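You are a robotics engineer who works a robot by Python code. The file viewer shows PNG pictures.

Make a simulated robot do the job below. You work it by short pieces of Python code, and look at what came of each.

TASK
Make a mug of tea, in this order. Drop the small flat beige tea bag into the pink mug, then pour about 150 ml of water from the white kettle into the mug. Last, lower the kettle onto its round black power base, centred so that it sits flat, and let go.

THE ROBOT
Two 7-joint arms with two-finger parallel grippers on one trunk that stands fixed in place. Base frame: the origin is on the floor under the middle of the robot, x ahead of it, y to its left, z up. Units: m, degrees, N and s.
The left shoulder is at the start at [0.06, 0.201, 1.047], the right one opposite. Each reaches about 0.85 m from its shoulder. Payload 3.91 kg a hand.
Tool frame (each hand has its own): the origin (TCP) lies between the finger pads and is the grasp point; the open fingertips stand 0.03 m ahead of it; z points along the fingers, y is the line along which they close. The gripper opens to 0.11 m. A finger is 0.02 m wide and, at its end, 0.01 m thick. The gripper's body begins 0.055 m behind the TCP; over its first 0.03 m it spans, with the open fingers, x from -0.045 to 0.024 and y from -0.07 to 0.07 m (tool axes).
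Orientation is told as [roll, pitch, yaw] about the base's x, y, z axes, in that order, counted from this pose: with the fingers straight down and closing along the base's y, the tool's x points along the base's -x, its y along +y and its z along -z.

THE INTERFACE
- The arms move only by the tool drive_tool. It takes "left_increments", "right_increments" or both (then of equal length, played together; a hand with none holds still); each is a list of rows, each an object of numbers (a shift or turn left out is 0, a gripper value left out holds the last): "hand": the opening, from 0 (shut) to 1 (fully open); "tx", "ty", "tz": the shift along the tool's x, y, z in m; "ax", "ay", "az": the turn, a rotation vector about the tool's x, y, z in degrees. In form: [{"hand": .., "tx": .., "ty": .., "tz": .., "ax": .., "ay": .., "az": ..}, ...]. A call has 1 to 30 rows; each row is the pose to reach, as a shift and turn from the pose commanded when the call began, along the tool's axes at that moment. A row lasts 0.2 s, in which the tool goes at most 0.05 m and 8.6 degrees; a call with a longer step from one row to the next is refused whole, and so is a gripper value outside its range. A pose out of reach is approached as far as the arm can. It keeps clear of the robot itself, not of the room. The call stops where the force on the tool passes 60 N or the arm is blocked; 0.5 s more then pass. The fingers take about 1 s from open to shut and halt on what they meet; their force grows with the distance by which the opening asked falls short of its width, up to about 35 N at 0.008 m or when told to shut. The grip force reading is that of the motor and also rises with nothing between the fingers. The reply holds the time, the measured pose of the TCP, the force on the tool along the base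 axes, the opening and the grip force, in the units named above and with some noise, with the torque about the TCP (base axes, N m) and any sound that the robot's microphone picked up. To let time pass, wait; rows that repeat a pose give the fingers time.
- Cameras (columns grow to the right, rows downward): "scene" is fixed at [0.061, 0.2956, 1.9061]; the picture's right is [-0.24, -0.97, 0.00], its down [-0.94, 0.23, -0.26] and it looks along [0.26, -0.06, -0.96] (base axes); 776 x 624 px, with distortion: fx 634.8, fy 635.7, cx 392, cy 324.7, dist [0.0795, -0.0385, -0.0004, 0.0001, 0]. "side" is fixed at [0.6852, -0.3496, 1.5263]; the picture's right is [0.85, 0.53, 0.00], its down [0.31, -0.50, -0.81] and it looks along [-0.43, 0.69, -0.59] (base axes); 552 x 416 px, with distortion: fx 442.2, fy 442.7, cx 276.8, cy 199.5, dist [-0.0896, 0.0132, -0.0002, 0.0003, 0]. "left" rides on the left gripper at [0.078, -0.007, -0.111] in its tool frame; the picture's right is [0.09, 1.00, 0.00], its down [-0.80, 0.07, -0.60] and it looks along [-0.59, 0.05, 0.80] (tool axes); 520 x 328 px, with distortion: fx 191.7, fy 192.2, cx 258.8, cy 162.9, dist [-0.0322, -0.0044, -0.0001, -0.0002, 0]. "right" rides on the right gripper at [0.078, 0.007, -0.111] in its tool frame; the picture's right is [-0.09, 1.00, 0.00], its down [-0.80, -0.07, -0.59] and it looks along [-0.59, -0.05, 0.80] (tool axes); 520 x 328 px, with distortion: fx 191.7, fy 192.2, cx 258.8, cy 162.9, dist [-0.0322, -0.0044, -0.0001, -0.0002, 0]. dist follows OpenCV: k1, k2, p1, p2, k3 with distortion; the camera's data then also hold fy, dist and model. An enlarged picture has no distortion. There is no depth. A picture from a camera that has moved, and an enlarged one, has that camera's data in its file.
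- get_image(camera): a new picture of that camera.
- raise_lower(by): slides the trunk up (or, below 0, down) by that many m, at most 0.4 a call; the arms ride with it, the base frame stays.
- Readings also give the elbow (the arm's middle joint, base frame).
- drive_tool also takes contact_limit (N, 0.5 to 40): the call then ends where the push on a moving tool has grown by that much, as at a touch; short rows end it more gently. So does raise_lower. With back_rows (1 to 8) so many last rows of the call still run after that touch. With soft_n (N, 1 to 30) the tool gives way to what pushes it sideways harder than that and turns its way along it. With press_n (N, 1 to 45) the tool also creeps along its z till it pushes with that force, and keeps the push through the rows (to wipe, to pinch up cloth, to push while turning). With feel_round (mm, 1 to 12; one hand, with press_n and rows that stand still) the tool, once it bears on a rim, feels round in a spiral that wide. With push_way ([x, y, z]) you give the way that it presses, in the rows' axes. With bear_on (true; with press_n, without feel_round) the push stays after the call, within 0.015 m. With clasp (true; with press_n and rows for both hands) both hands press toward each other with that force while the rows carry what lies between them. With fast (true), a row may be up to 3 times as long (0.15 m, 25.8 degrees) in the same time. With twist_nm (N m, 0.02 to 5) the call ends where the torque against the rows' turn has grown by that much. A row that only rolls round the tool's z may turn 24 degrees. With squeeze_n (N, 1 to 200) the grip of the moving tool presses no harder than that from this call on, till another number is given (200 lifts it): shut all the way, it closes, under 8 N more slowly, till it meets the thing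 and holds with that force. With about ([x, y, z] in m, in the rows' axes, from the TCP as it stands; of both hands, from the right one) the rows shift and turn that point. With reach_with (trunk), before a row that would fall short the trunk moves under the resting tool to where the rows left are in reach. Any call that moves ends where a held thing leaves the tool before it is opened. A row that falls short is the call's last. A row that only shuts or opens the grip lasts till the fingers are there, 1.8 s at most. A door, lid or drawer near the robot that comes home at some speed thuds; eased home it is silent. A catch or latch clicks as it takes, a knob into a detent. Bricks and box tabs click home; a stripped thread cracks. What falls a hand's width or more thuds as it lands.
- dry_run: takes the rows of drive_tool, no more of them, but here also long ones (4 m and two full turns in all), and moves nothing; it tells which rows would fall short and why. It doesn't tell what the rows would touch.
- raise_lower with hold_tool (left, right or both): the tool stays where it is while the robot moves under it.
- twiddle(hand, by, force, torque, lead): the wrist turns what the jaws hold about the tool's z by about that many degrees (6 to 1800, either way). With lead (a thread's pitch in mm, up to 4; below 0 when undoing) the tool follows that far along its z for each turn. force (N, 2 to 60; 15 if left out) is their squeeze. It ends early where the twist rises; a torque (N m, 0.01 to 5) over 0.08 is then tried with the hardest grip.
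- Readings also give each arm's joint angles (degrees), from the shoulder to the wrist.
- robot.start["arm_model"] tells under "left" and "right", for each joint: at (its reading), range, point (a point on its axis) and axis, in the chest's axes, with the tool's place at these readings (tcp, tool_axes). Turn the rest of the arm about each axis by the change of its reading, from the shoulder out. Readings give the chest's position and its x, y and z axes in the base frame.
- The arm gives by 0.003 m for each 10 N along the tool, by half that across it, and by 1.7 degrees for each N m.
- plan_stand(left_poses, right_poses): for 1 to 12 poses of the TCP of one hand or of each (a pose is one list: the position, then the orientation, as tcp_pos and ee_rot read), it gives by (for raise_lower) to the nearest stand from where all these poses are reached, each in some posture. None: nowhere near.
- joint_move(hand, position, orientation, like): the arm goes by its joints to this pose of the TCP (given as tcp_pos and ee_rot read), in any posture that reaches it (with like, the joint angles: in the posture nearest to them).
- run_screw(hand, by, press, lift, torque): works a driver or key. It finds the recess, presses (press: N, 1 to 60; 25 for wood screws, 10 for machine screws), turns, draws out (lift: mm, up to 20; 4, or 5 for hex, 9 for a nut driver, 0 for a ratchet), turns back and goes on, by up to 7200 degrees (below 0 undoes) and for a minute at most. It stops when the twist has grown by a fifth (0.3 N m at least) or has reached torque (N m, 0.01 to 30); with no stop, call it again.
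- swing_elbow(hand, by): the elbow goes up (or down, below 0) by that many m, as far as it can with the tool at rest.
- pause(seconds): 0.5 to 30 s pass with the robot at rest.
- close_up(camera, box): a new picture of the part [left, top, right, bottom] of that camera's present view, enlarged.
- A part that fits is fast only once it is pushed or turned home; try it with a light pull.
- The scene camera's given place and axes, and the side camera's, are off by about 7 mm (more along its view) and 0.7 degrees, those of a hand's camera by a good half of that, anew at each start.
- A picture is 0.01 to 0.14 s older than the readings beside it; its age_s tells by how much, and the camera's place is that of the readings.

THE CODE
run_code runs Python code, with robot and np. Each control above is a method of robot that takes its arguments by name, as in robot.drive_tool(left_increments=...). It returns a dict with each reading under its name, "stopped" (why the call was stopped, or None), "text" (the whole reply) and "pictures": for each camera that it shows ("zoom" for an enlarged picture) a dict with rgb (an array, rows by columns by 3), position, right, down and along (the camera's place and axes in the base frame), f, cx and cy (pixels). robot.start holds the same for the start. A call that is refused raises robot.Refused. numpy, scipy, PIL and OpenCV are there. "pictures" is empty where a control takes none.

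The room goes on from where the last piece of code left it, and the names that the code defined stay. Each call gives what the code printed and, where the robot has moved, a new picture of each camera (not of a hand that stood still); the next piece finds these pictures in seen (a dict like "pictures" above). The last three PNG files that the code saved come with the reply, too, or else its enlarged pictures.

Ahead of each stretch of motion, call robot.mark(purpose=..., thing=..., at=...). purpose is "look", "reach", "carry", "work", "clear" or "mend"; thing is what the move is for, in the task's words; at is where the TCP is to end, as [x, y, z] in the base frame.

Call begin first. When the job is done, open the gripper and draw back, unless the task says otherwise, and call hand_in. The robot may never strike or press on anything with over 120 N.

Request:
begin()

```text
The code runs in /workdir/runs/start0.
t: 0.0
left_tcp_pos: [0.3432, 0.3848, 1.2865]
left_ee_rot: [-0.1, 0.2, 0.0]
left_ft_force: [0.5, 1.1, 0.3]
left_torque: [0.01, 0.01, 0.03]
left_opening: 0.1102
left_finger_force: 0.1
left_joint angles: [5.4, 0.6, 1.7, 62.1, -22.1, 114.2, -13.3]
left_elbow: [0.0642, 0.3166, 1.3655]
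right_tcp_pos: [0.3759, 0.0269, 1.215]
right_ee_rot: [0.0, 0.2, 0.0]
right_ft_force: [-0.4, -0.3, 0.9]
right_torque: [0.0, -0.01, 0.01]
right_opening: 0.1101
right_finger_force: 0.0
right_joint angles: [-46.4, 27.1, 1.6, 67.9, -14.2, 99.8, 47.3]
right_elbow: [0.1674, -0.2042, 1.3682]
trunk travel left (down, up): [-0.491, 0.099]
chest position: [0.0014, 0.0012, 1.0465]
chest axes: [[1.0, 0.0002, -0.0013], [-0.0002, 1.0, -0.0009], [0.0013, 0.0009, 1.0]]
at 0 s; pictures: scene, right, left, side
```

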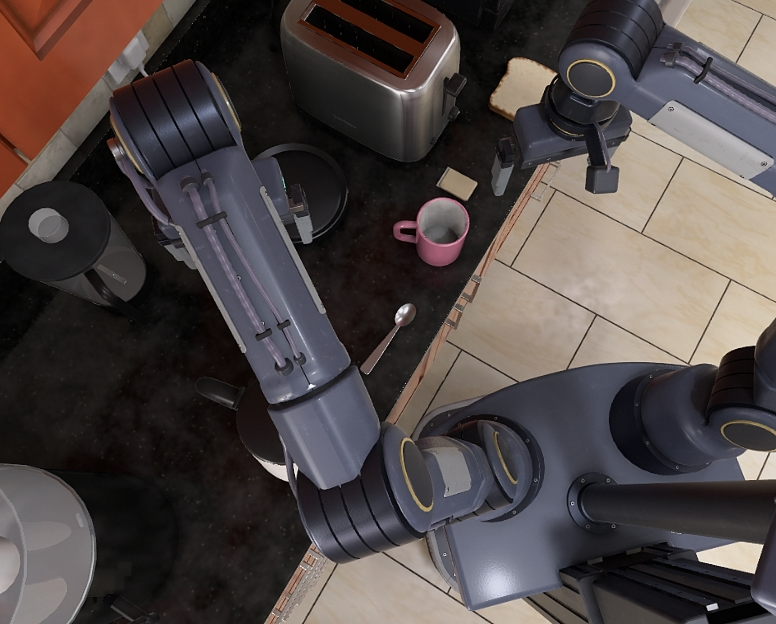

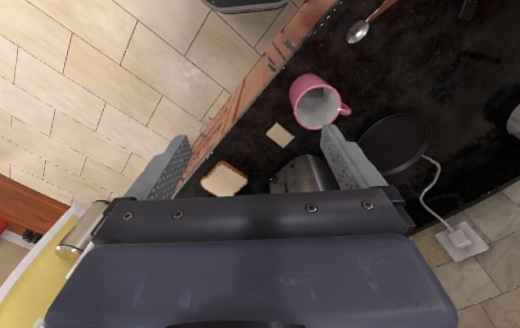

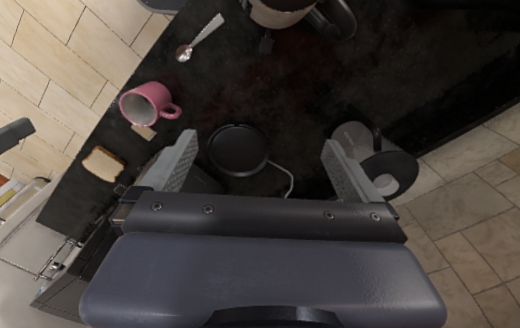

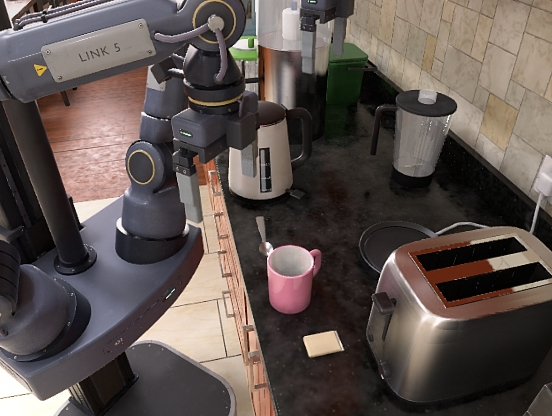

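```python
import cv2, json
from PIL import Image
print(robot.start.keys())
for k,v in robot.start['pictures'].items():
    print(k,{a:b for a,b in v.items() if a!='rgb'})
print(robot.start['arm_model'])
z1=robot.close_up(camera='side',box=[200,85,340,215])
z2=robot.close_up(camera='side',box=[240,225,380,370])
z3=robot.close_up(camera='scene',box=[380,150,500,280])
print(z1['text'])
print({a:b for a,b in z1['pictures']['zoom'].items() if a!='rgb'}, z1['pictures']['zoom']['rgb'].shape)
```

```text
dict_keys(['stopped', 'text', 't', 'left_tcp_pos', 'left_ee_rot', 'left_ft_force', 'left_torque', 'left_opening', 'left_finger_force', 'left_joint angles', 'left_elbow', 'right_tcp_pos', 'right_ee_rot', 'right_ft_force', 'right_torque', 'right_opening', 'right_finger_force', 'right_joint angles', 'right_elbow', 'trunk travel left (down, up)', 'chest position', 'chest axes', 'pictures', 'arm_model'])
scene {'position': array([0.061 , 0.2956, 1.9061]), 'right': array([-0.2361, -0.9717,  0.    ]), 'down': array([-0.9374,  0.2278, -0.2634]), 'along': array([ 0.256 , -0.0622, -0.9647]), 'f': 634.8, 'cx': 392.0, 'cy': 324.7, 'fy': 635.7, 'dist': array([ 0.0795, -0.0385, -0.0004,  0.0001,  0.    ]), 'model': 'radial', 'age_s': 0.08}
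right {'position': array([0.2983, 0.0334, 1.3273]), 'right': array([ 8.750e-02,  9.962e-01, -4.000e-04]), 'down': array([ 0.8011, -0.0702,  0.5944]), 'along': array([ 0.5921, -0.0524, -0.8041]), 'f': 191.7, 'cx': 258.8, 'cy': 162.9, 'fy': 192.2, 'dist': array([-0.0322, -0.0044, -0.0001, -0.0002,  0.    ]), 'model': 'radial', 'age_s': 0.031}
left {'position': array([0.2645, 0.3772, 1.3982]), 'right': array([-0.0886,  0.9961, -0.0021]), 'down': array([0.8011, 0.0725, 0.5941]), 'along': array([ 0.592 ,  0.0509, -0.8043]), 'f': 191.7, 'cx': 258.8, 'cy': 162.9, 'fy': 192.2, 'dist': array([-0.0322, -0.0044, -0.0001, -0.0002,  0.    ]), 'model': 'radial', 'age_s': 0.05}
side {'position': array([ 0.6852, -0.3496,  1.5263]), 'right': array([0.8502, 0.5265, 0.    ]), 'down': array([ 0.3087, -0.4985, -0.8101]), 'along': array([-0.4265,  0.6887, -0.5863]), 'f': 442.2, 'cx': 276.8, 'cy': 199.5, 'fy': 442.7, 'dist': array([-0.0896,  0.0132, -0.0002,  0.0003,  0.    ]), 'model': 'radial', 'age_s': 0.093}
{'left': {'at': [5.36, 0.64, 1.69, 62.13, -22.05, 114.21, -13.33], 'range': [[-129.0, 129.0], [-84.0, 118.0], [-147.0, 147.0], [2.0, 152.0], [-164.0, 164.0], [-115.0, 115.0], [-172.0, 172.0]], 'point': [[0.0589, 0.1454, -0.1508], [0.0587, 0.2005, 0.0005], [0.0597, 0.2353, 0.0957], [0.0621, 0.3164, 0.318], [0.1506, 0.3374, 0.3591], [0.3388, 0.3819, 0.4464], [0.3389, 0.382, 0.3764]], 'axis': [[-0.0012, 0.3421, 0.9397], [-0.0929, 0.9356, -0.3407], [-0.01, -0.343, -0.9393], [-0.0635, 0.9376, -0.3418], [-0.8868, -0.21, -0.4116], [-0.2307, 0.973, 0.0004], [-0.0015, -0.0008, 1.0]], 'slides': [False, False, False, False, False, False, False], 'tcp': [0.3391, 0.3821, 0.2414], 'tool_axes': [[-1.0, -0.0002, -0.0015], [-0.0002, 1.0, 0.0008], [0.0015, 0.0008, -1.0]]}, 'right': {'at': [-46.39, 27.13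, 1.61, 67.92, -14.23, 99.83, 47.3], 'range': [[-129.0, 129.0], [-84.0, 118.0], [-147.0, 147.0], [2.0, 152.0], [-164.0, 164.0], [-115.0, 115.0], [-172.0, 172.0]], 'point': [[0.0589, -0.147, -0.151], [0.0587, -0.2023, 0.0001], [0.0905, -0.2019, 0.0964], [0.1646, -0.201, 0.3211], [0.2313, -0.1287, 0.3383], [0.3729, 0.025, 0.3749], [0.373, 0.025, 0.3049]], 'axis': [[0.0012, 0.3437, -0.9391], [-0.7244, 0.6477, 0.2362], [0.3133, 0.0041, 0.9497], [-0.7413, 0.626, 0.2419], [0.6678, 0.7241, 0.1724], [-0.7351, 0.678, -0.0003], [0.0013, 0.001, -1.0]], 'slides': [False, False, False, False, False, False, False], 'tcp': [0.3732, 0.0252, 0.1699], 'tool_axes': [[-1.0, -0.0003, -0.0013], [-0.0003, 1.0, 0.001], [0.0013, 0.001, -1.0]]}}
3.19 times; it has an f, cx and cy of its own
{'position': array([ 0.6852, -0.3496,  1.5263]), 'right': array([0.8502, 0.5265, 0.    ]), 'down': array([ 0.3087, -0.4985, -0.8101]), 'along': array([-0.4265,  0.6887, -0.5863]), 'f': 1409.2, 'cx': 298.0, 'cy': 367.6, 'age_s': 0.093} (417, 552, 3)
at 0 s; pictures: 002_zoom.png, 003_zoom.png, 004_zoom.png
```

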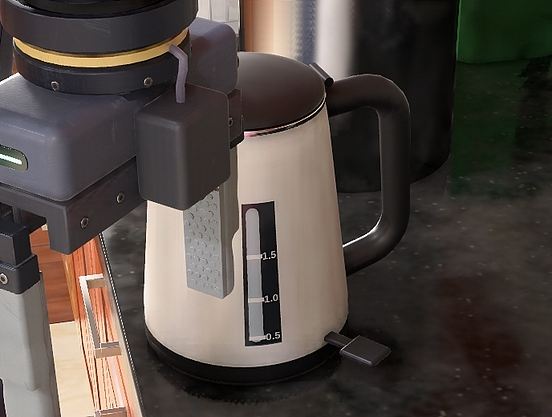

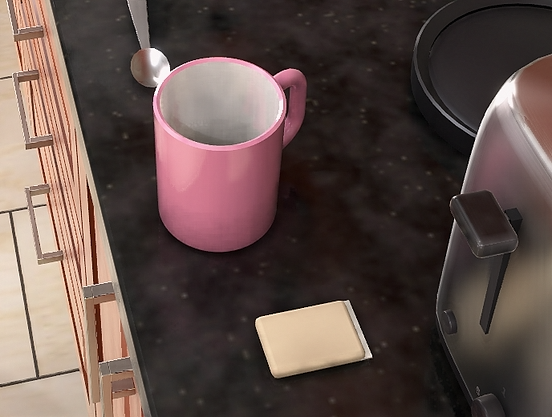

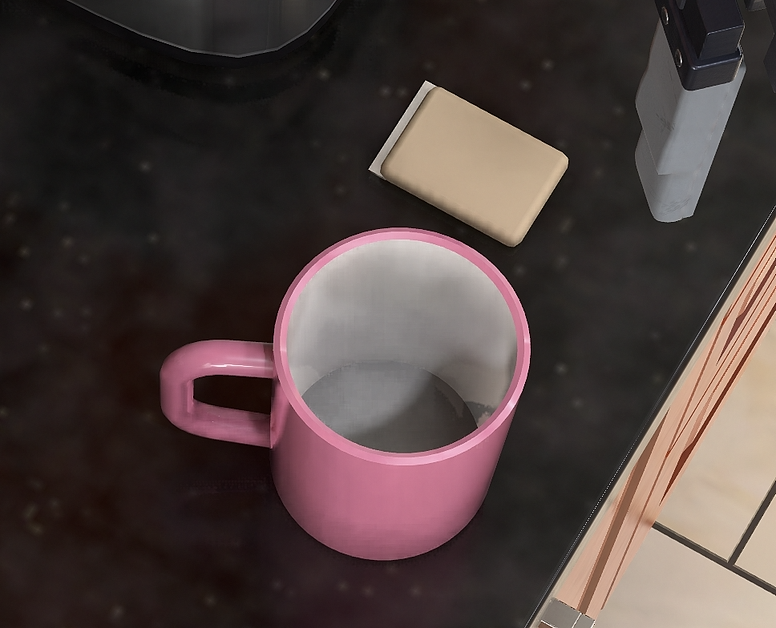

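```python
from scipy.spatial.transform import Rotation as Rot
from scipy.optimize import least_squares
def KD(c):
    K=np.array([[c['f'],0,c['cx']],[0,c.get('fy',c['f']),c['cy']],[0,0,1.]])
    D=np.array(c.get('dist',np.zeros(5)),float)
    return K,D
def CR(c):
    return np.array([c['right'],c['down'],c['along']],float)
def ray(c,uv):
    K,D=KD(c)
    p=cv2.undistortPoints(np.array([[uv]],float),K,D)[0,0]
    d=CR(c).T@np.array([p[0],p[1],1.]); return np.array(c['position'],float), d/np.linalg.norm(d)
def onz(c,uv,z):
    o,d=ray(c,uv); return o+d*(z-o[2])/d[2]
def proj(c,P):
    P=np.atleast_2d(np.array(P,float)); K,D=KD(c)
    X=(P-np.array(c['position']))@CR(c).T
    return cv2.projectPoints(X,np.zeros(3),np.zeros(3),K,D)[0][:,0,:]
def tri(*obs):
    A=np.zeros((3,3));b=np.zeros(3);rs=[]
    for c,uv in obs:
        o,d=ray(c,uv);M=np.eye(3)-np.outer(d,d);A+=M;b+=M@o;rs.append((o,M))
    p=np.linalg.solve(A,b)
    return p,[round(float(np.linalg.norm(M@(p-o))),4) for o,M in rs]
np.set_printoptions(precision=4,suppress=True,linewidth=150)
Z1,Z2,Z3=[z['pictures']['zoom'] for z in (z1,z2,z3)]
S=robot.start['pictures']
# tea bag corners
for a,b in [((256,319),(517,248)),((274,379),(571,157)),((372,358),(426,81)),((348,300),(369,170))]:
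    print(tri((Z2,a),(Z3,b)))
print('mug rim',tri((Z2,(220,103)),(Z3,(402,346))))
z4=robot.close_up(camera='right',box=[250,60,370,160])
z5=robot.close_up(camera='left',box=[220,0,380,90])
z6=robot.close_up(camera='scene',box=[180,350,330,500])
Z4,Z5,Z6=[z['pictures']['zoom'] for z in (z4,z5,z6)]
```

```text
(array([0.4925, 0.0564, 0.9295]), [0.007, 0.007])
(array([0.5205, 0.0283, 0.9295]), [0.0081, 0.0081])
(array([0.5605, 0.0696, 0.9287]), [0.0086, 0.0086])
(array([0.5321, 0.0978, 0.9287]), [0.0084, 0.0084])
mug rim (array([0.4299, 0.1205, 1.0151]), [0.0075, 0.0075])
at 0 s; pictures: 005_zoom.png, 006_zoom.png, 007_zoom.png
```

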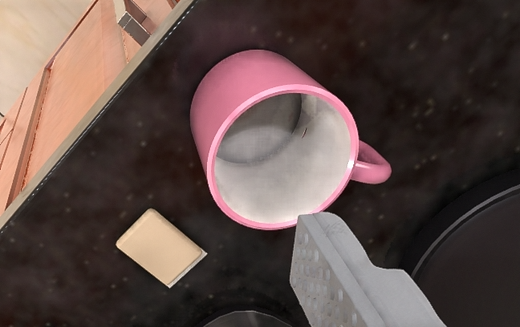

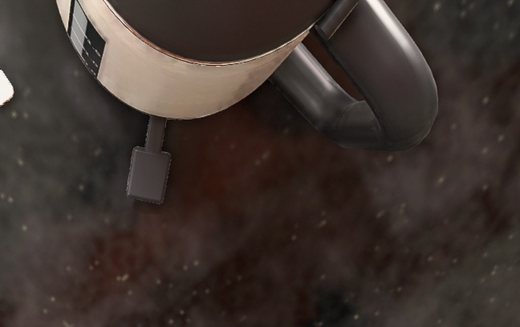

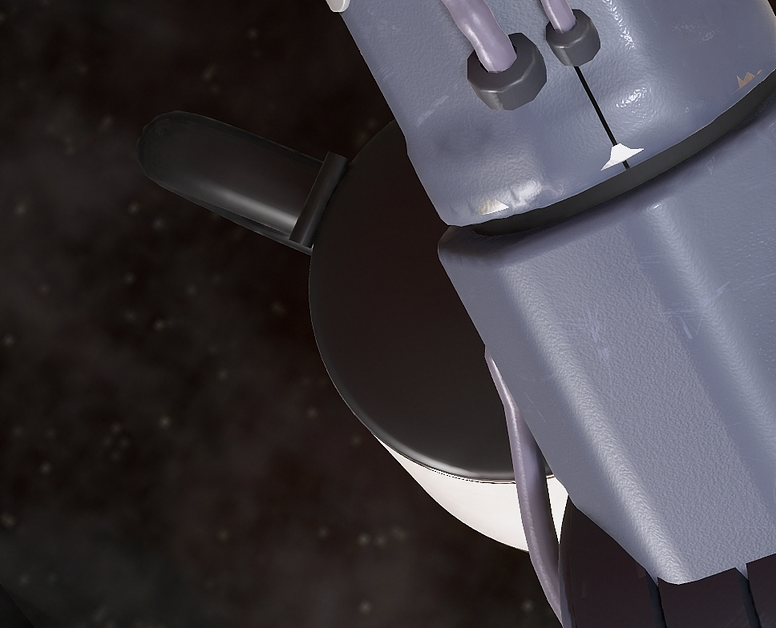

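```python
def cu(cam,box): return robot.close_up(camera=cam,box=box)['pictures']['zoom']
Z7=cu('side',[160,80,290,230])
Z8=cu('scene',[470,100,640,220])
Z9=cu('left',[100,60,220,160])
```

```text
at 0 s; pictures: 008_zoom.png, 009_zoom.png, 010_zoom.png
```

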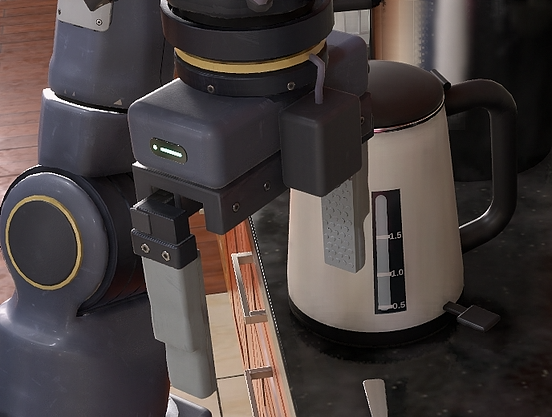

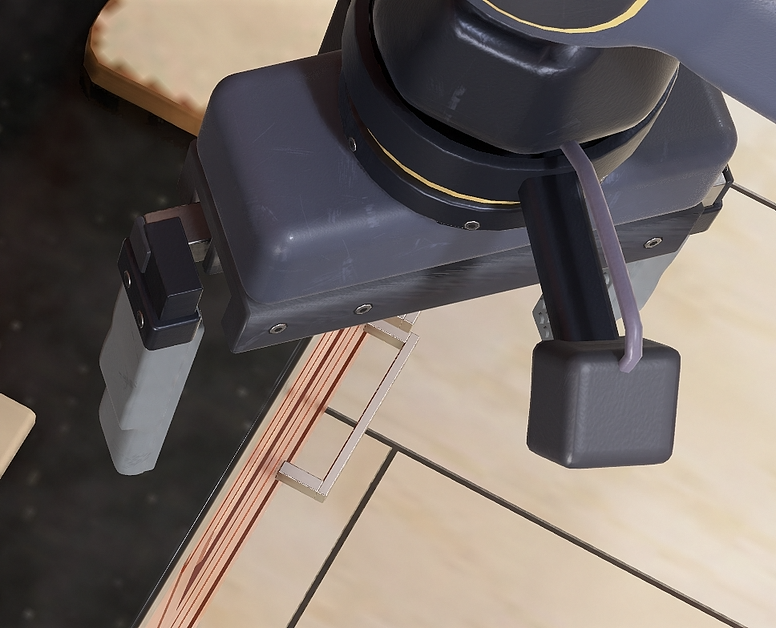

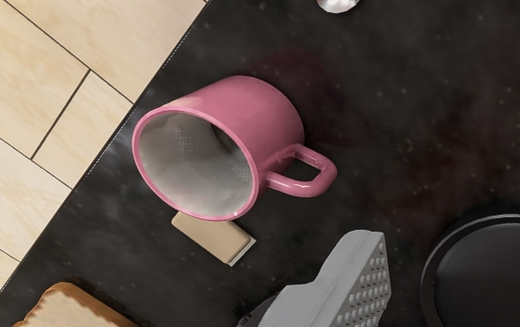

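```python
Z10=cu('left',[190,110,300,200])
Z11=cu('scene',[240,130,370,260])
Z12=cu('side',[340,200,460,290])
```

```text
at 0 s; pictures: 011_zoom.png, 012_zoom.png, 013_zoom.png
```

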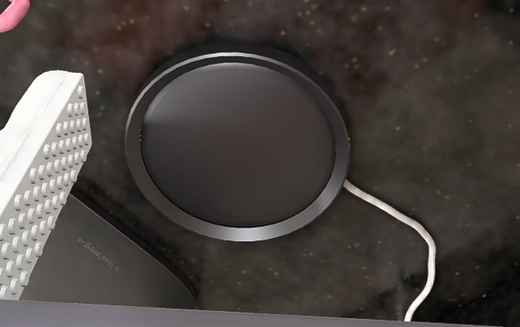

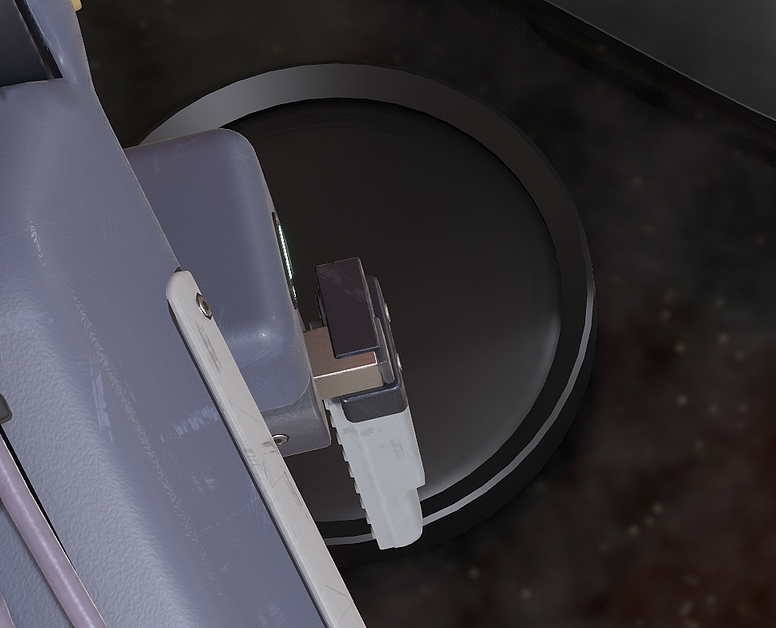

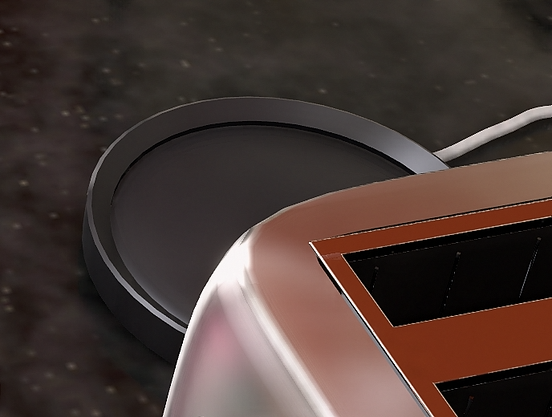

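```python
Z13=cu('scene',[340,280,490,400])
Z14=cu('left',[150,0,260,75])
Z15=cu('right',[260,0,410,90])
```

```text
at 0 s; pictures: 014_zoom.png, 015_zoom.png, 016_zoom.png
```

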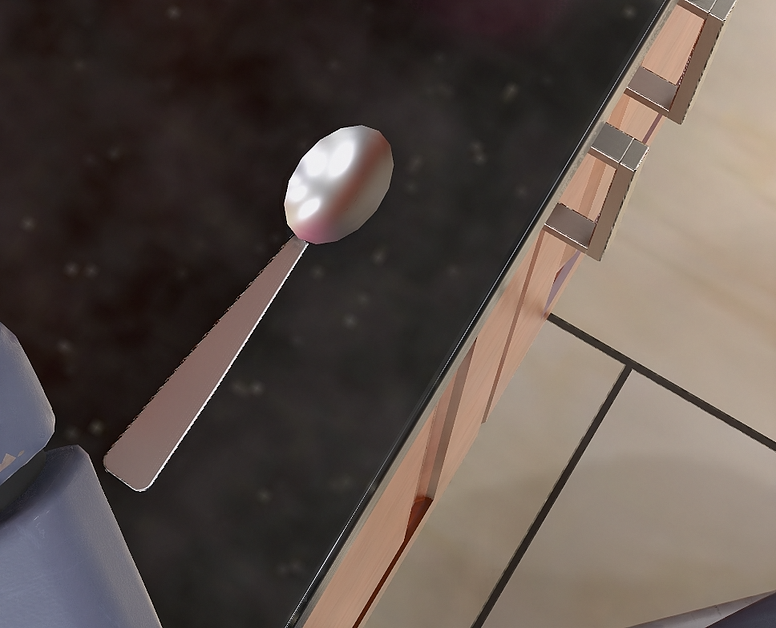

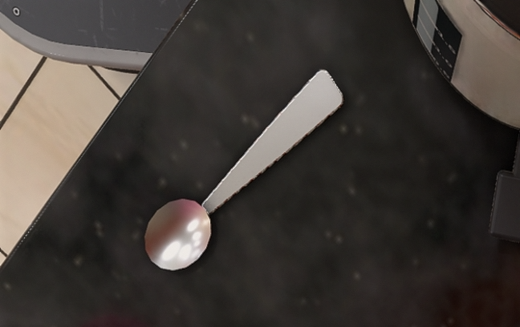

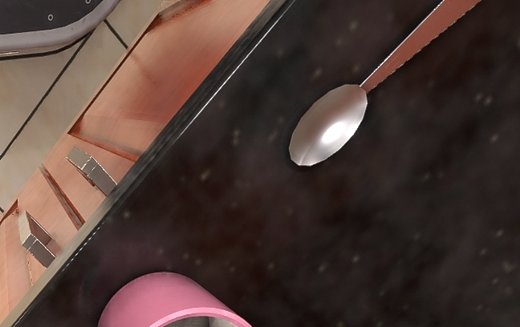

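```python
Z16=cu('side',[205,170,325,270])
Z17=cu('side',[270,0,390,100])
Z18=cu('right',[400,0,520,80])
```

```text
at 0 s; pictures: 017_zoom.png, 018_zoom.png, 019_zoom.png
```

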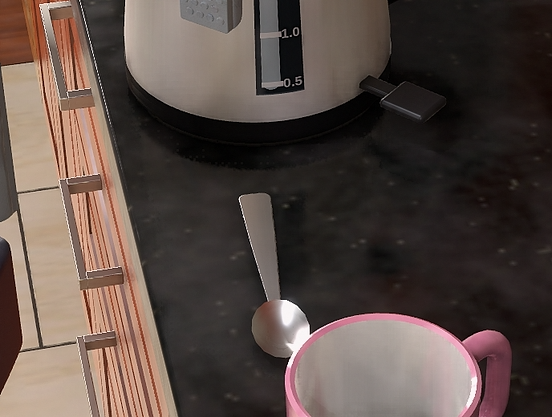

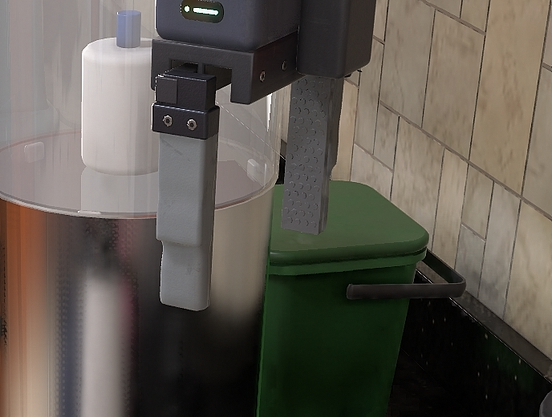

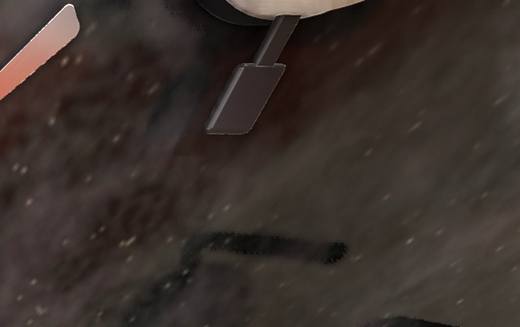

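```python
R0=np.diag([-1.,1,-1])
def Rm(rpy): return Rot.from_euler('xyz',rpy,degrees=True).as_matrix()@R0
def rpy(R): return Rot.from_matrix(R@R0.T).as_euler('xyz',degrees=True)
st=robot.start
def T(r,h): return np.array(r[h+'_tcp_pos']),Rm(r[h+'_ee_rot'])
pl,Rl=T(st,'left');pr,Rr=T(st,'right')
for c in (Z1,Z2,Z7,Z12,Z16,Z17,S['side']): c['n']='side'
for c in (Z3,Z6,Z8,Z11,Z13,S['scene']): c['n']='scene'
for c in (Z4,Z15,Z18,S['right']): c['n']='right'
for c in (Z5,Z9,Z10,Z14,S['left']): c['n']='left'
names=['scene','side','left','right']
def corr(c,X):
    x=X[names.index(c['n'])]; R=CR(c)
    d=dict(c); d['position']=np.array(c['position'])+R.T@x[:3]
    R2=Rot.from_rotvec(x[3:]).as_matrix()@R
    d['right'],d['down'],d['along']=R2
    return d
pts={
'tA':[(Z2,(255,318)),(Z3,(517,248)),(Z4,(151,207))],
'tB':[(Z2,(274,378)),(Z3,(571,157)),(Z4,(115,244)),(Z9,(170,223))],
'tC':[(Z2,(372,358)),(Z3,(426,81)),(Z4,(169,288)),(Z9,(232,265))],
'tD':[(Z2,(348,300)),(Z3,(369,170)),(Z4,(208,253)),(Z9,(256,240))],
'spn':[(Z13,(301,239)),(Z14,(206,209)),(Z15,(364,88)),(Z16,(274,299))],
'spe':[(Z13,(122,481)),(Z14,(335,82)),(Z16,(254,194)),(Z18,(77,17))],
'sw':[(Z16,(435,109)),(Z5,(146,202)),(Z18,(229,133)),(Z1,(382,356))],
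'sws':[(Z16,(364,79)),(Z5,(158,117)),(Z18,(289,15)),(Z1,(329,336))],
'hingeA':[(Z6,(338,155)),(Z1,(330,81)),(Z5,(322,33))],
}
known=[(Z7,(343,269),pr+Rr@[0,0.055,0.03]),(Z7,(188,393),pr+Rr@[0,-0.064,0.03]),
(Z8,(135,474),pr+Rr@[0.01,0.06,0.03]),(Z11,(400,546),pl+Rl@[0.01,-0.06,0.03]),
(Z17,(300,232),pl+Rl@[0,0.055,0.03]),(Z17,(181,308),pl+Rl@[0,-0.064,0.03])]
for c,uv,P in known: print(uv,proj(c,P))
circ={'mug':[(Z2,[(220,57),(287,103),(220,150),(153,103)]),(Z3,[(402,228),(531,345),(402,464),(274,345)]),(Z4,[(283,85),(359,145),(275,229),(206,170)]),(Z9,[(172,105),(132,144),(220,220),(259,185)])],
'base':[(Z10,[(236,52),(349,145),(237,241),(125,143)]),(Z11,[(345,63),(595,290),(330,539),(150,137),(520,128),(530,460)]),(Z12,[(255,97),(87,205),(440,160),(180,331),(130,128)])]}
pk=list(pts)
def unpack(x):
    return x[:24].reshape(4,6),x[24:24+3*len(pk)].reshape(-1,3),x[24+3*len(pk):].reshape(-1,4)
def res(x):
    X,P,C=unpack(x);r=[]
    for i,n in enumerate(names):
        s=1 if i<2 else .55
        r+=list(X[i,:3]/(np.array([.005,.005,.008])*s))+list(X[i,3:]/(np.radians(.5)*s))
    for k,p in zip(pk,P):
        for c,uv in pts[k]: r+=list((proj(corr(c,X),p)[0]-uv)/2)
    for c,uv,p in known: r+=list((proj(corr(c,X),p)[0]-uv)/5)
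    for k,cc in zip(circ,C):
        for c,uvs in circ[k]:
            c2=corr(c,X)
            for uv in uvs: r.append((np.linalg.norm(onz(c2,uv,cc[2])[:2]-cc[:2])-cc[3])/.001)
    return np.array(r)
x0=np.r_[np.zeros(24),np.concatenate([tri(*pts[k])[0] for k in pk]),[.43,.12,1.01,.04],[.46,.3,.94,.085]]
o=least_squares(res,x0,loss='soft_l1',x_scale=0.01)
X,P,C=unpack(o.x)
print(X[:,:3],np.degrees(X[:,3:]));print(dict(zip(pk,P)));print(C);print(np.round(res(o.x),1))
```

```text
(343, 269) [[351.0223 266.5917]]
(188, 393) [[201.3099 388.6208]]
(135, 474) [[131.5349 531.3816]]
(400, 546) [[397.1184 597.0433]]
(300, 232) [[318.1754 231.3892]]
(181, 308) [[201.3271 305.3219]]
[[-0.0004  0.0075  0.0036]
 [ 0.0021 -0.002  -0.0029]
 [-0.0002 -0.0026 -0.0098]
 [ 0.0024 -0.0011 -0.0016]] [[ 0.3459  0.1082 -0.5182]
 [ 0.1322 -0.3948 -0.1062]
 [-0.3708  0.2035 -0.43  ]
 [-0.0318 -0.1817  0.3345]]
{'tA': array([0.488 , 0.063 , 0.9153]), 'tB': array([0.5168, 0.0348, 0.9149]), 'tC': array([0.5583, 0.0759, 0.9138]), 'tD': array([0.5296, 0.1047, 0.9144]), 'spn': array([0.3067, 0.2283, 0.9172]), 'spe': array([0.2476, 0.2996, 0.9123]), 'sw': array([0.3073, 0.395 , 0.9338]), 'sws': array([0.2595, 0.398 , 0.9335]), 'hingeA': array([0.2279, 0.449 , 1.1092])}
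[[0.4255 0.1279 1.0052 0.0401]
 [0.5673 0.3417 0.9328 0.0903]]
[-0.1  1.5  0.5  0.7  0.2 -1.   0.4 -0.4 -0.4  0.3 -0.8 -0.2 -0.1 -1.  -2.2 -1.3  0.7 -1.6  0.9 -0.4 -0.4 -0.1 -0.7  1.2 -0.6  0.2 -0.2 -0.1  0.2
  0.1  0.3 -0.2  0.4  0.  -0.2  0.6  0.7 -0.8  0.4 -0.   0.3  0.1  0.3 -0.3 -0.   0.2  0.3 -0.2  0.1  0.2 -0.2  0.1  0.1 -0.  -0.2 -0.1 -0.4 -0.8
  0.5  0.7 -0.1  0.4 -0.1 -0.5  0.6  0.4 -0.4 -0.  -0.4 -1.3  0.5 -0.6 -0.2 -0.4 -0.5 -0.3  0.4  0.1  0.3  0.6 -0.1 -0.2  0.1  0.2 -0.5 -0.5  0.2
 -0.1 -0.1  0.1  0.3  0.  -0.8 -0.2  0.3 -0.5  0.2  0.7 -0.3  0.1 -0.1  0.2  0.4 -0.1 -0.2  0.2 -0.4 -0.  -0.2 -0.  -0.2  0.2 -0.1  0.2  0.1  0.6
 -0.   0.2 -0.4  0.1  0.2  0.3 -0.  -0.6  0.1 -0.1 -2.3 -0.3  0.2  1.1  0.1 -0.1  0.1  0.2  0.1]
at 0 s; pictures: none, as the robot has not moved
```

```python
cc=lambda c:corr(c,X)
U=np.array([1,1,0])/2**.5;V=np.array([-1,1,0])/2**.5
lev=tri((cc(Z2),(484,215)),(cc(S['scene']),(456,83)));print('lever',lev)
bag=P[:4].mean(0);print('bag',bag,(lev[0]-bag)@U,(lev[0]-bag)@V, (C[0,:3]-bag)@U,(C[0,:3]-bag)@V)
print('toaster foot',[((onz(cc(Z2),uv,.915)-bag)@U,(onz(cc(Z2),uv,.915)-bag)@V) for uv in [(437,320),(465,415)]])
print('counter edge',[onz(cc(Z13),uv,.908) for uv in [(668,0),(287,627)]],[onz(cc(Z14),uv,.908) for uv in [(197,0),(0,266)]])
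print('lid',[onz(cc(Z6),uv,1.10) for uv in [(392,123),(309,290),(370,428),(510,481)]])
print('handle',onz(cc(Z6),(138,143),1.08))
print('blender lid',tri((cc(S['scene']),(48,222)),(cc(S['side']),(428,93))))
print('blender handle',tri((cc(S['scene']),(110,298)),(cc(S['side']),(379,108))))
Z19=cu('side',[295,320,355,370]);Z19['n']='side'
Z20=cu('side',[235,135,315,205]);Z20['n']='side'
Z21=cu('side',[220,0,400,140]);Z21['n']='side'
```

```text
lever (array([0.6046, 0.0647, 1.0738]), [0.0003, 0.0003])
bag [0.5232 0.0696 0.9146] 0.05417794187161423 -0.06105479035670576 -0.02784126997872421 0.11032472480062111
toaster foot [(np.float64(0.0746374349913123), np.float64(-0.005802239533763369)), (np.float64(0.06505183755458524), np.float64(-0.06680262277747948))]
counter edge [array([0.3567, 0.0949, 0.908 ]), array([0.1923, 0.2616, 0.908 ])] [array([0.2211, 0.2328, 0.908 ]), array([0.3461, 0.1048, 0.908 ])]
lid [array([0.2355, 0.4332, 1.1   ]), array([0.1921, 0.4668, 1.1   ]), array([0.148 , 0.4568, 1.1   ]), array([0.123 , 0.4199, 1.1   ])]
handle [0.2532 0.5141 1.08  ]
blender lid (array([0.4895, 0.6414, 1.1413]), [0.0001, 0.0001])
blender handle (array([0.3912, 0.5991, 1.0952]), [0.0015, 0.0015])
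at 0 s; pictures: 020_zoom.png, 021_zoom.png, 022_zoom.png
```

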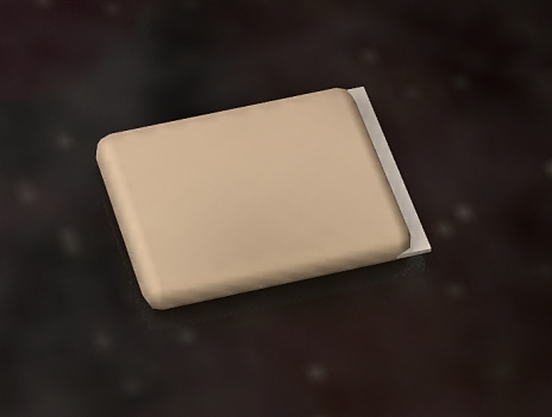

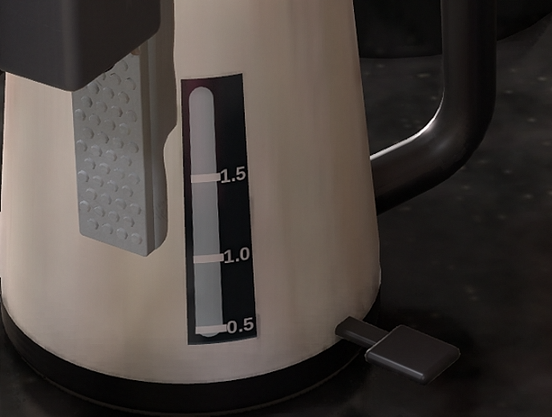

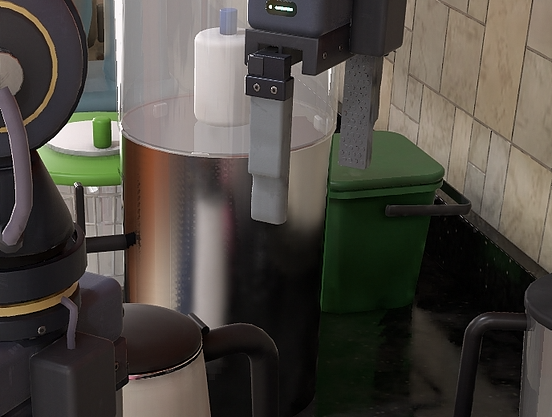

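```python
print('housing',Rr.T@(onz(cc(Z8),(234,352),1.27)-pr),Rr.T@(onz(cc(Z7),(220,235),1.27)-pr))
def fitcirc(obs,x0,zfix=None):
    def f(x):
        z=x[2] if zfix is None else zfix
        return [np.linalg.norm(onz(c,uv,z)[:2]-x[:2])-x[3] for c,uvs in obs for uv in uvs]+([] if zfix is None else [x[2]-zfix])
    o=least_squares(f,x0); return o.x,np.round(o.fun,4)
print('top',fitcirc([(cc(Z6),[(392,123),(309,290),(370,428),(510,481)]),(cc(Z1),[(246,137),(300,126),(326,97),(265,53)]),(cc(Z5),[(100,0),(150,48),(215,66),(280,48)])],[.18,.4,1.1,.06]))
print('bottom band top',fitcirc([(cc(Z16),[(125,62),(160,100),(255,123),(340,106),(385,66)]),(cc(Z5),[(55,0),(100,85),(180,119),(240,100)]),(cc(Z14),[(403,0),(450,83),(515,132)])],[.18,.4,.925,.075]))
print('bottom',fitcirc([(cc(Z16),[(128,85),(165,124),(255,145),(340,127)])],[.18,.4,.925,.075],.91))
AM=st['arm_model']
def fk(h,q,chest=np.array([0.0014,0.0012,1.0465]),full=False):
    m=AM[h];R=np.eye(3);t=np.zeros(3);Ps=[];As=[]
    for i in range(7):
        a=np.array(m['axis'][i]);a/=np.linalg.norm(a);p=np.array(m['point'][i])
        Ps.append(R@p+t+chest);As.append(R@a)
        th=np.radians(q[i]-m['at'][i]);K=np.array([[0,-a[2],a[1]],[a[2],0,-a[0]],[-a[1],a[0],0]])
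        Ri=np.eye(3)+np.sin(th)*K+(1-np.cos(th))*K@K
        t=t+R@(p-Ri@p);R=R@Ri
    pos=R@np.array(m['tcp'])+t+chest;Rt=R@np.array(m['tool_axes']).T
    return (pos,Rt,np.array(Ps),np.array(As)) if full else (pos,Rt)
print(fk('left',st['left_joint angles'],full=True))
```

```text
housing [ 0.0216  0.0532 -0.0549] [-0.0214 -0.0563 -0.0551]
top (array([0.1797, 0.4036, 1.1065, 0.063 ]), array([-0.0017, -0.0003, -0.0019, -0.0038,  0.005 ,  0.0044, -0.0009,  0.0075, -0.0032, -0.0024, -0.0017, -0.0012]))
bottom band top (array([0.1819, 0.4051, 0.9267, 0.0786]), array([ 0.0003, -0.0005,  0.0002,  0.0003, -0.0005,  0.0002,  0.0001, -0.0005,  0.0001, -0.0002, -0.0006,  0.0011]))
bottom (array([0.1809, 0.4066, 0.91  , 0.0784]), array([ 0.0001, -0.0003,  0.0003, -0.0001,  0.    ]))
(array([0.3403, 0.3837, 1.2882]), array([[-1.    , -0.002 ,  0.0024],
       [-0.002 ,  1.    ,  0.0017],
       [-0.0025,  0.0017, -1.    ]]), array([[0.0603, 0.1466, 0.8957],
       [0.0601, 0.2017, 1.047 ],
       [0.061 , 0.2365, 1.1422],
       [0.0633, 0.3176, 1.3645],
       [0.1517, 0.3387, 1.4057],
       [0.3398, 0.3833, 1.4932],
       [0.3399, 0.3835, 1.4232]]), array([[-0.0012,  0.3421,  0.9397],
       [-0.0936,  0.9355, -0.3407],
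       [-0.0093, -0.3429, -0.9393],
       [-0.064 ,  0.9376, -0.3418],
       [-0.8862, -0.2108, -0.4125],
       [-0.2319,  0.9727,  0.0011],
       [-0.0024, -0.0017,  1.    ]]))
at 0 s; pictures: none, as the robot has not moved
```

```python
from scipy.spatial.transform import Slerp
cmd={'left':(pl.copy(),Rm([0,0,0])),'right':(pr.copy(),Rm([0,0,0]))}
last=st
def torows(h,way,base=None):
    p0,R0_=base or cmd[h];rows=[]
    for w in way:
        t=R0_.T@(np.array(w[0])-p0);a=Rot.from_matrix(R0_.T@w[1]).as_rotvec(degrees=True)
        r=dict(zip(['tx','ty','tz','ax','ay','az'],map(float,np.r_[t,a])))
        if len(w)>2 and w[2] is not None: r['hand']=float(w[2])
        rows.append(r)
    return rows
def show(r,hs=('left','right')):
    print('t',r['t'],'stopped',r['stopped'],'chest',r.get('chest position'))
    for h in hs: print(h,r[h+'_tcp_pos'],r[h+'_ee_rot'],'F',r[h+'_ft_force'],'T',r[h+'_torque'],'open',r[h+'_opening'],'grip',r[h+'_finger_force'],'q',r[h+'_joint angles'],'elb',r[h+'_elbow'])
    for l in r['text'].split('\n'):
        if not l.startswith(('left_','right_','t:','chest','trunk')): print('  |',l)
def drive(left=None,right=None,quiet=False,**kw):
    global last
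    a={}
    if left: a['left_increments']=torows('left',left)
    if right: a['right_increments']=torows('right',right)
    r=robot.drive_tool(**a,**kw);last=r
    for h,w in (('left',left),('right',right)):
        if w: cmd[h]=(np.array(w[-1][0],float),w[-1][1]) if not r['stopped'] else T(r,h)
    if not quiet: show(r,[h for h,w in (('left',left),('right',right)) if w])
    return r
def ease(s): return s*s*(3-2*s)
def rint(Ra,Rb,s): return Ra@Rot.from_rotvec(Rot.from_matrix(Ra.T@Rb).as_rotvec()*s).as_matrix()
def bez(ps,s):
    ps=[np.array(p,float) for p in ps]
    while len(ps)>1: ps=[a*(1-s)+b*s for a,b in zip(ps,ps[1:])]
    return ps[0]
def path(a,b,n,via=(),hand=None):
    return [(bez([a[0],*via,b[0]],ease(i/n)),rint(a[1],b[1],ease(i/n)),hand) for i in range(1,n+1)]
Rg=Rm([0,0,45])
pre=np.array([0.5225,0.069,1.005])
w=path(cmd['right'],(pre,Rg),12,via=[[0.51,0.05,1.19]],hand=0.58)
print(robot.dry_run(right_increments=torows('right',w+[(pre-[0,0,.064],Rg)]))['text'])
robot.mark(purpose='reach',thing='tea bag',at=[0.5225,0.069,0.942])
r=drive(right=w)
```

```text
every row is in reach
t 3.5 stopped None chest [0.0019, 0.0014, 1.0465]
right [0.5209, 0.0688, 1.0072] [-0.1, 0.0, 45.2] F [0.9, -0.2, -0.2] T [0.01, 0.02, -0.01] open 0.0638 grip 0.0 q [-30.7, 54.1, 6.8, 61.9, -22.5, 77.2, -2.4] elb [0.2946, -0.1382, 1.282]
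  | right joints allow a turn about the tool's z of: [210.0, -180.0]
at 4 s; pictures: scene, right, side
```

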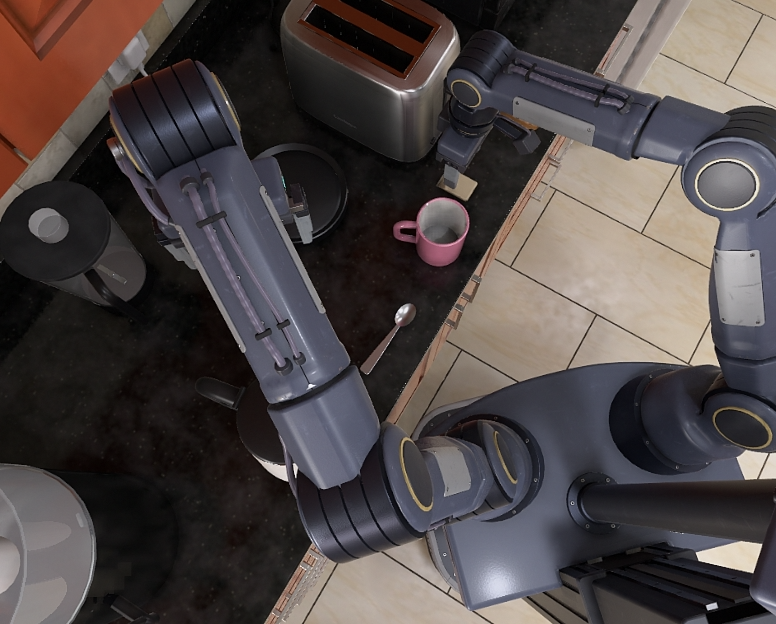

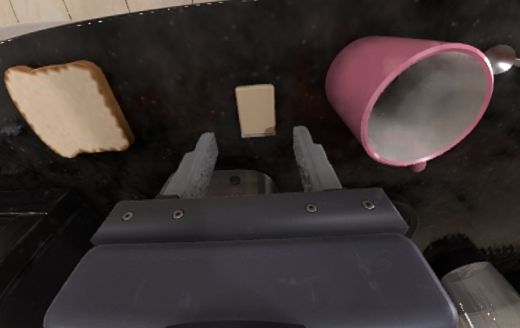

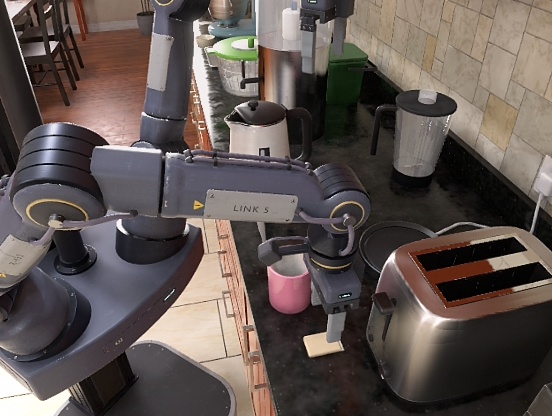

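```python
def cu(cam,box):
    c=robot.close_up(camera=cam,box=box)['pictures']['zoom'];c['n']=cam;return c
r_pre=r
Z22=cu('right',[190,70,330,170])
Z23=cu('side',[215,90,320,170])
Z24=cu('side',[280,280,390,370])
print(proj(cc(Z22),P[:4]))
p,R=T(r,'right')
print(proj(cc(Z22),[p+R@[0.01,s*0.032,0.03] for s in (-1,1)]))
print(proj(cc(Z24),[p+R@[s*0.01,-0.041,0.03] for s in (-1,1)]))
```

```text
[[307.5761  48.1112]
 [180.1843  59.3584]
 [203.4221 220.3922]
 [312.48   213.8938]]
[[122.6376 200.8837]
 [376.9751 181.9124]]
[[294.0983 268.806 ]
 [236.5197 281.0336]]
at 4 s; pictures: 026_zoom.png, 027_zoom.png, 028_zoom.png
```

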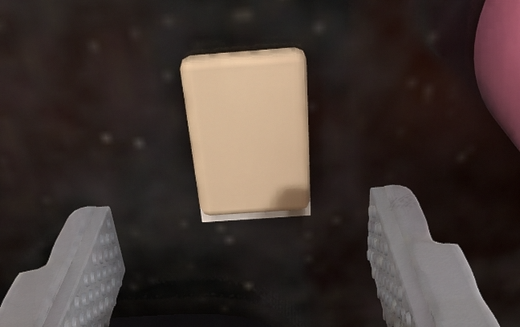

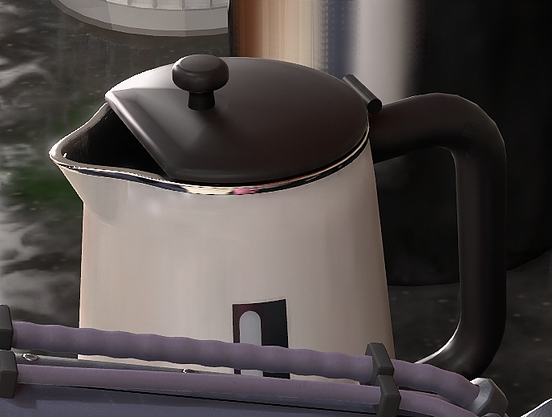

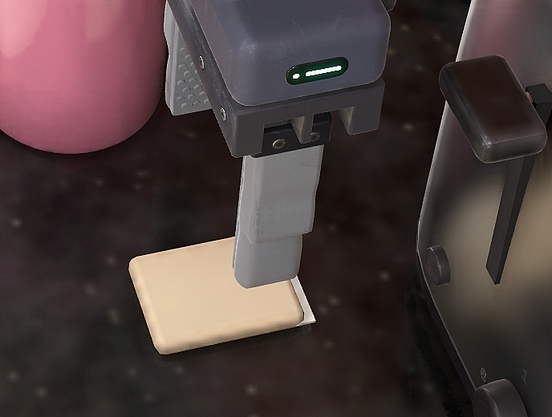

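```python
g=np.array([0.5228,0.0705,0.939])
r=drive(right=path(cmd['right'],(g,Rg),8),contact_limit=4)
Z25=cu('side',[280,290,390,380])
Z26=cu('right',[190,90,330,190])
```

```text
t 6.8 stopped None chest [0.0019, 0.0018, 1.0472]
right [0.522, 0.0686, 0.9406] [-0.1, 0.0, 45.2] F [-0.1, 0.2, 0.9] T [0.0, 0.03, 0.01] open 0.0638 grip 0.1 q [-29.0, 58.0, 5.7, 67.0, -23.6, 67.9, -1.2] elb [0.3089, -0.1284, 1.2641]
  | right joints allow a turn about the tool's z of: [210.0, -190.0]
at 7 s; pictures: scene, right, side, 030_zoom.png, 031_zoom.png
```

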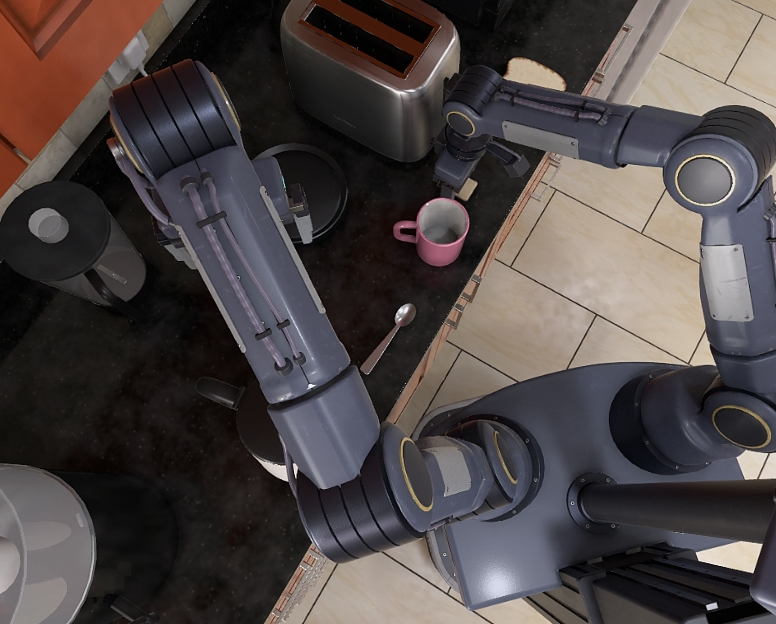

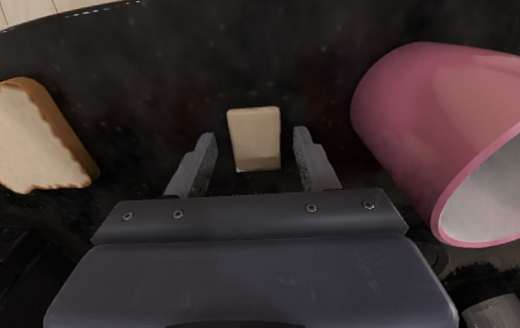

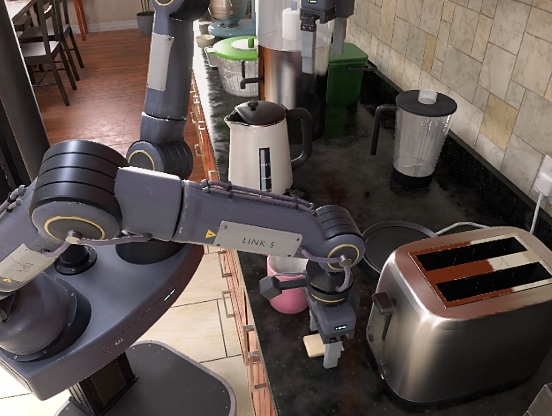

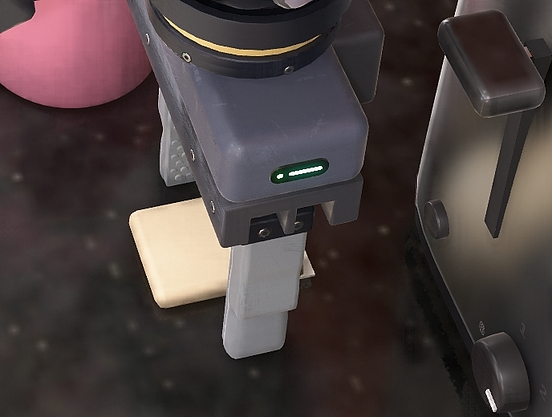

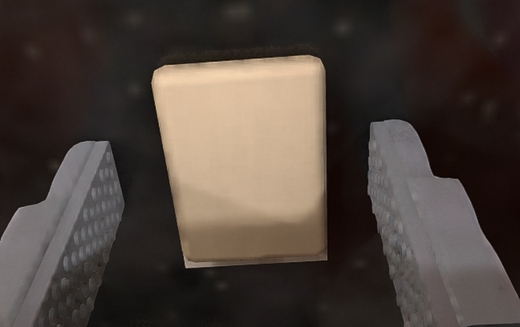

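```python
r=drive(right=[(g,Rg,0.0)],squeeze_n=9)
Z27=cu('right',[190,90,330,190])
```

```text
t 9.3 stopped None chest [0.0018, 0.0017, 1.0472]
right [0.5222, 0.0688, 0.9409] [0.0, 0.3, 45.0] F [0.0, 0.7, -0.1] T [0.01, 0.0, 0.01] open 0.0357 grip 7.1 q [-29.0, 58.3, 5.7, 66.5, -23.4, 68.5, -1.4] elb [0.311, -0.1321, 1.2601]
  | right joints allow a turn about the tool's z of: [210.0, -190.0]
at 9 s; pictures: scene, right, side, 034_zoom.png
```

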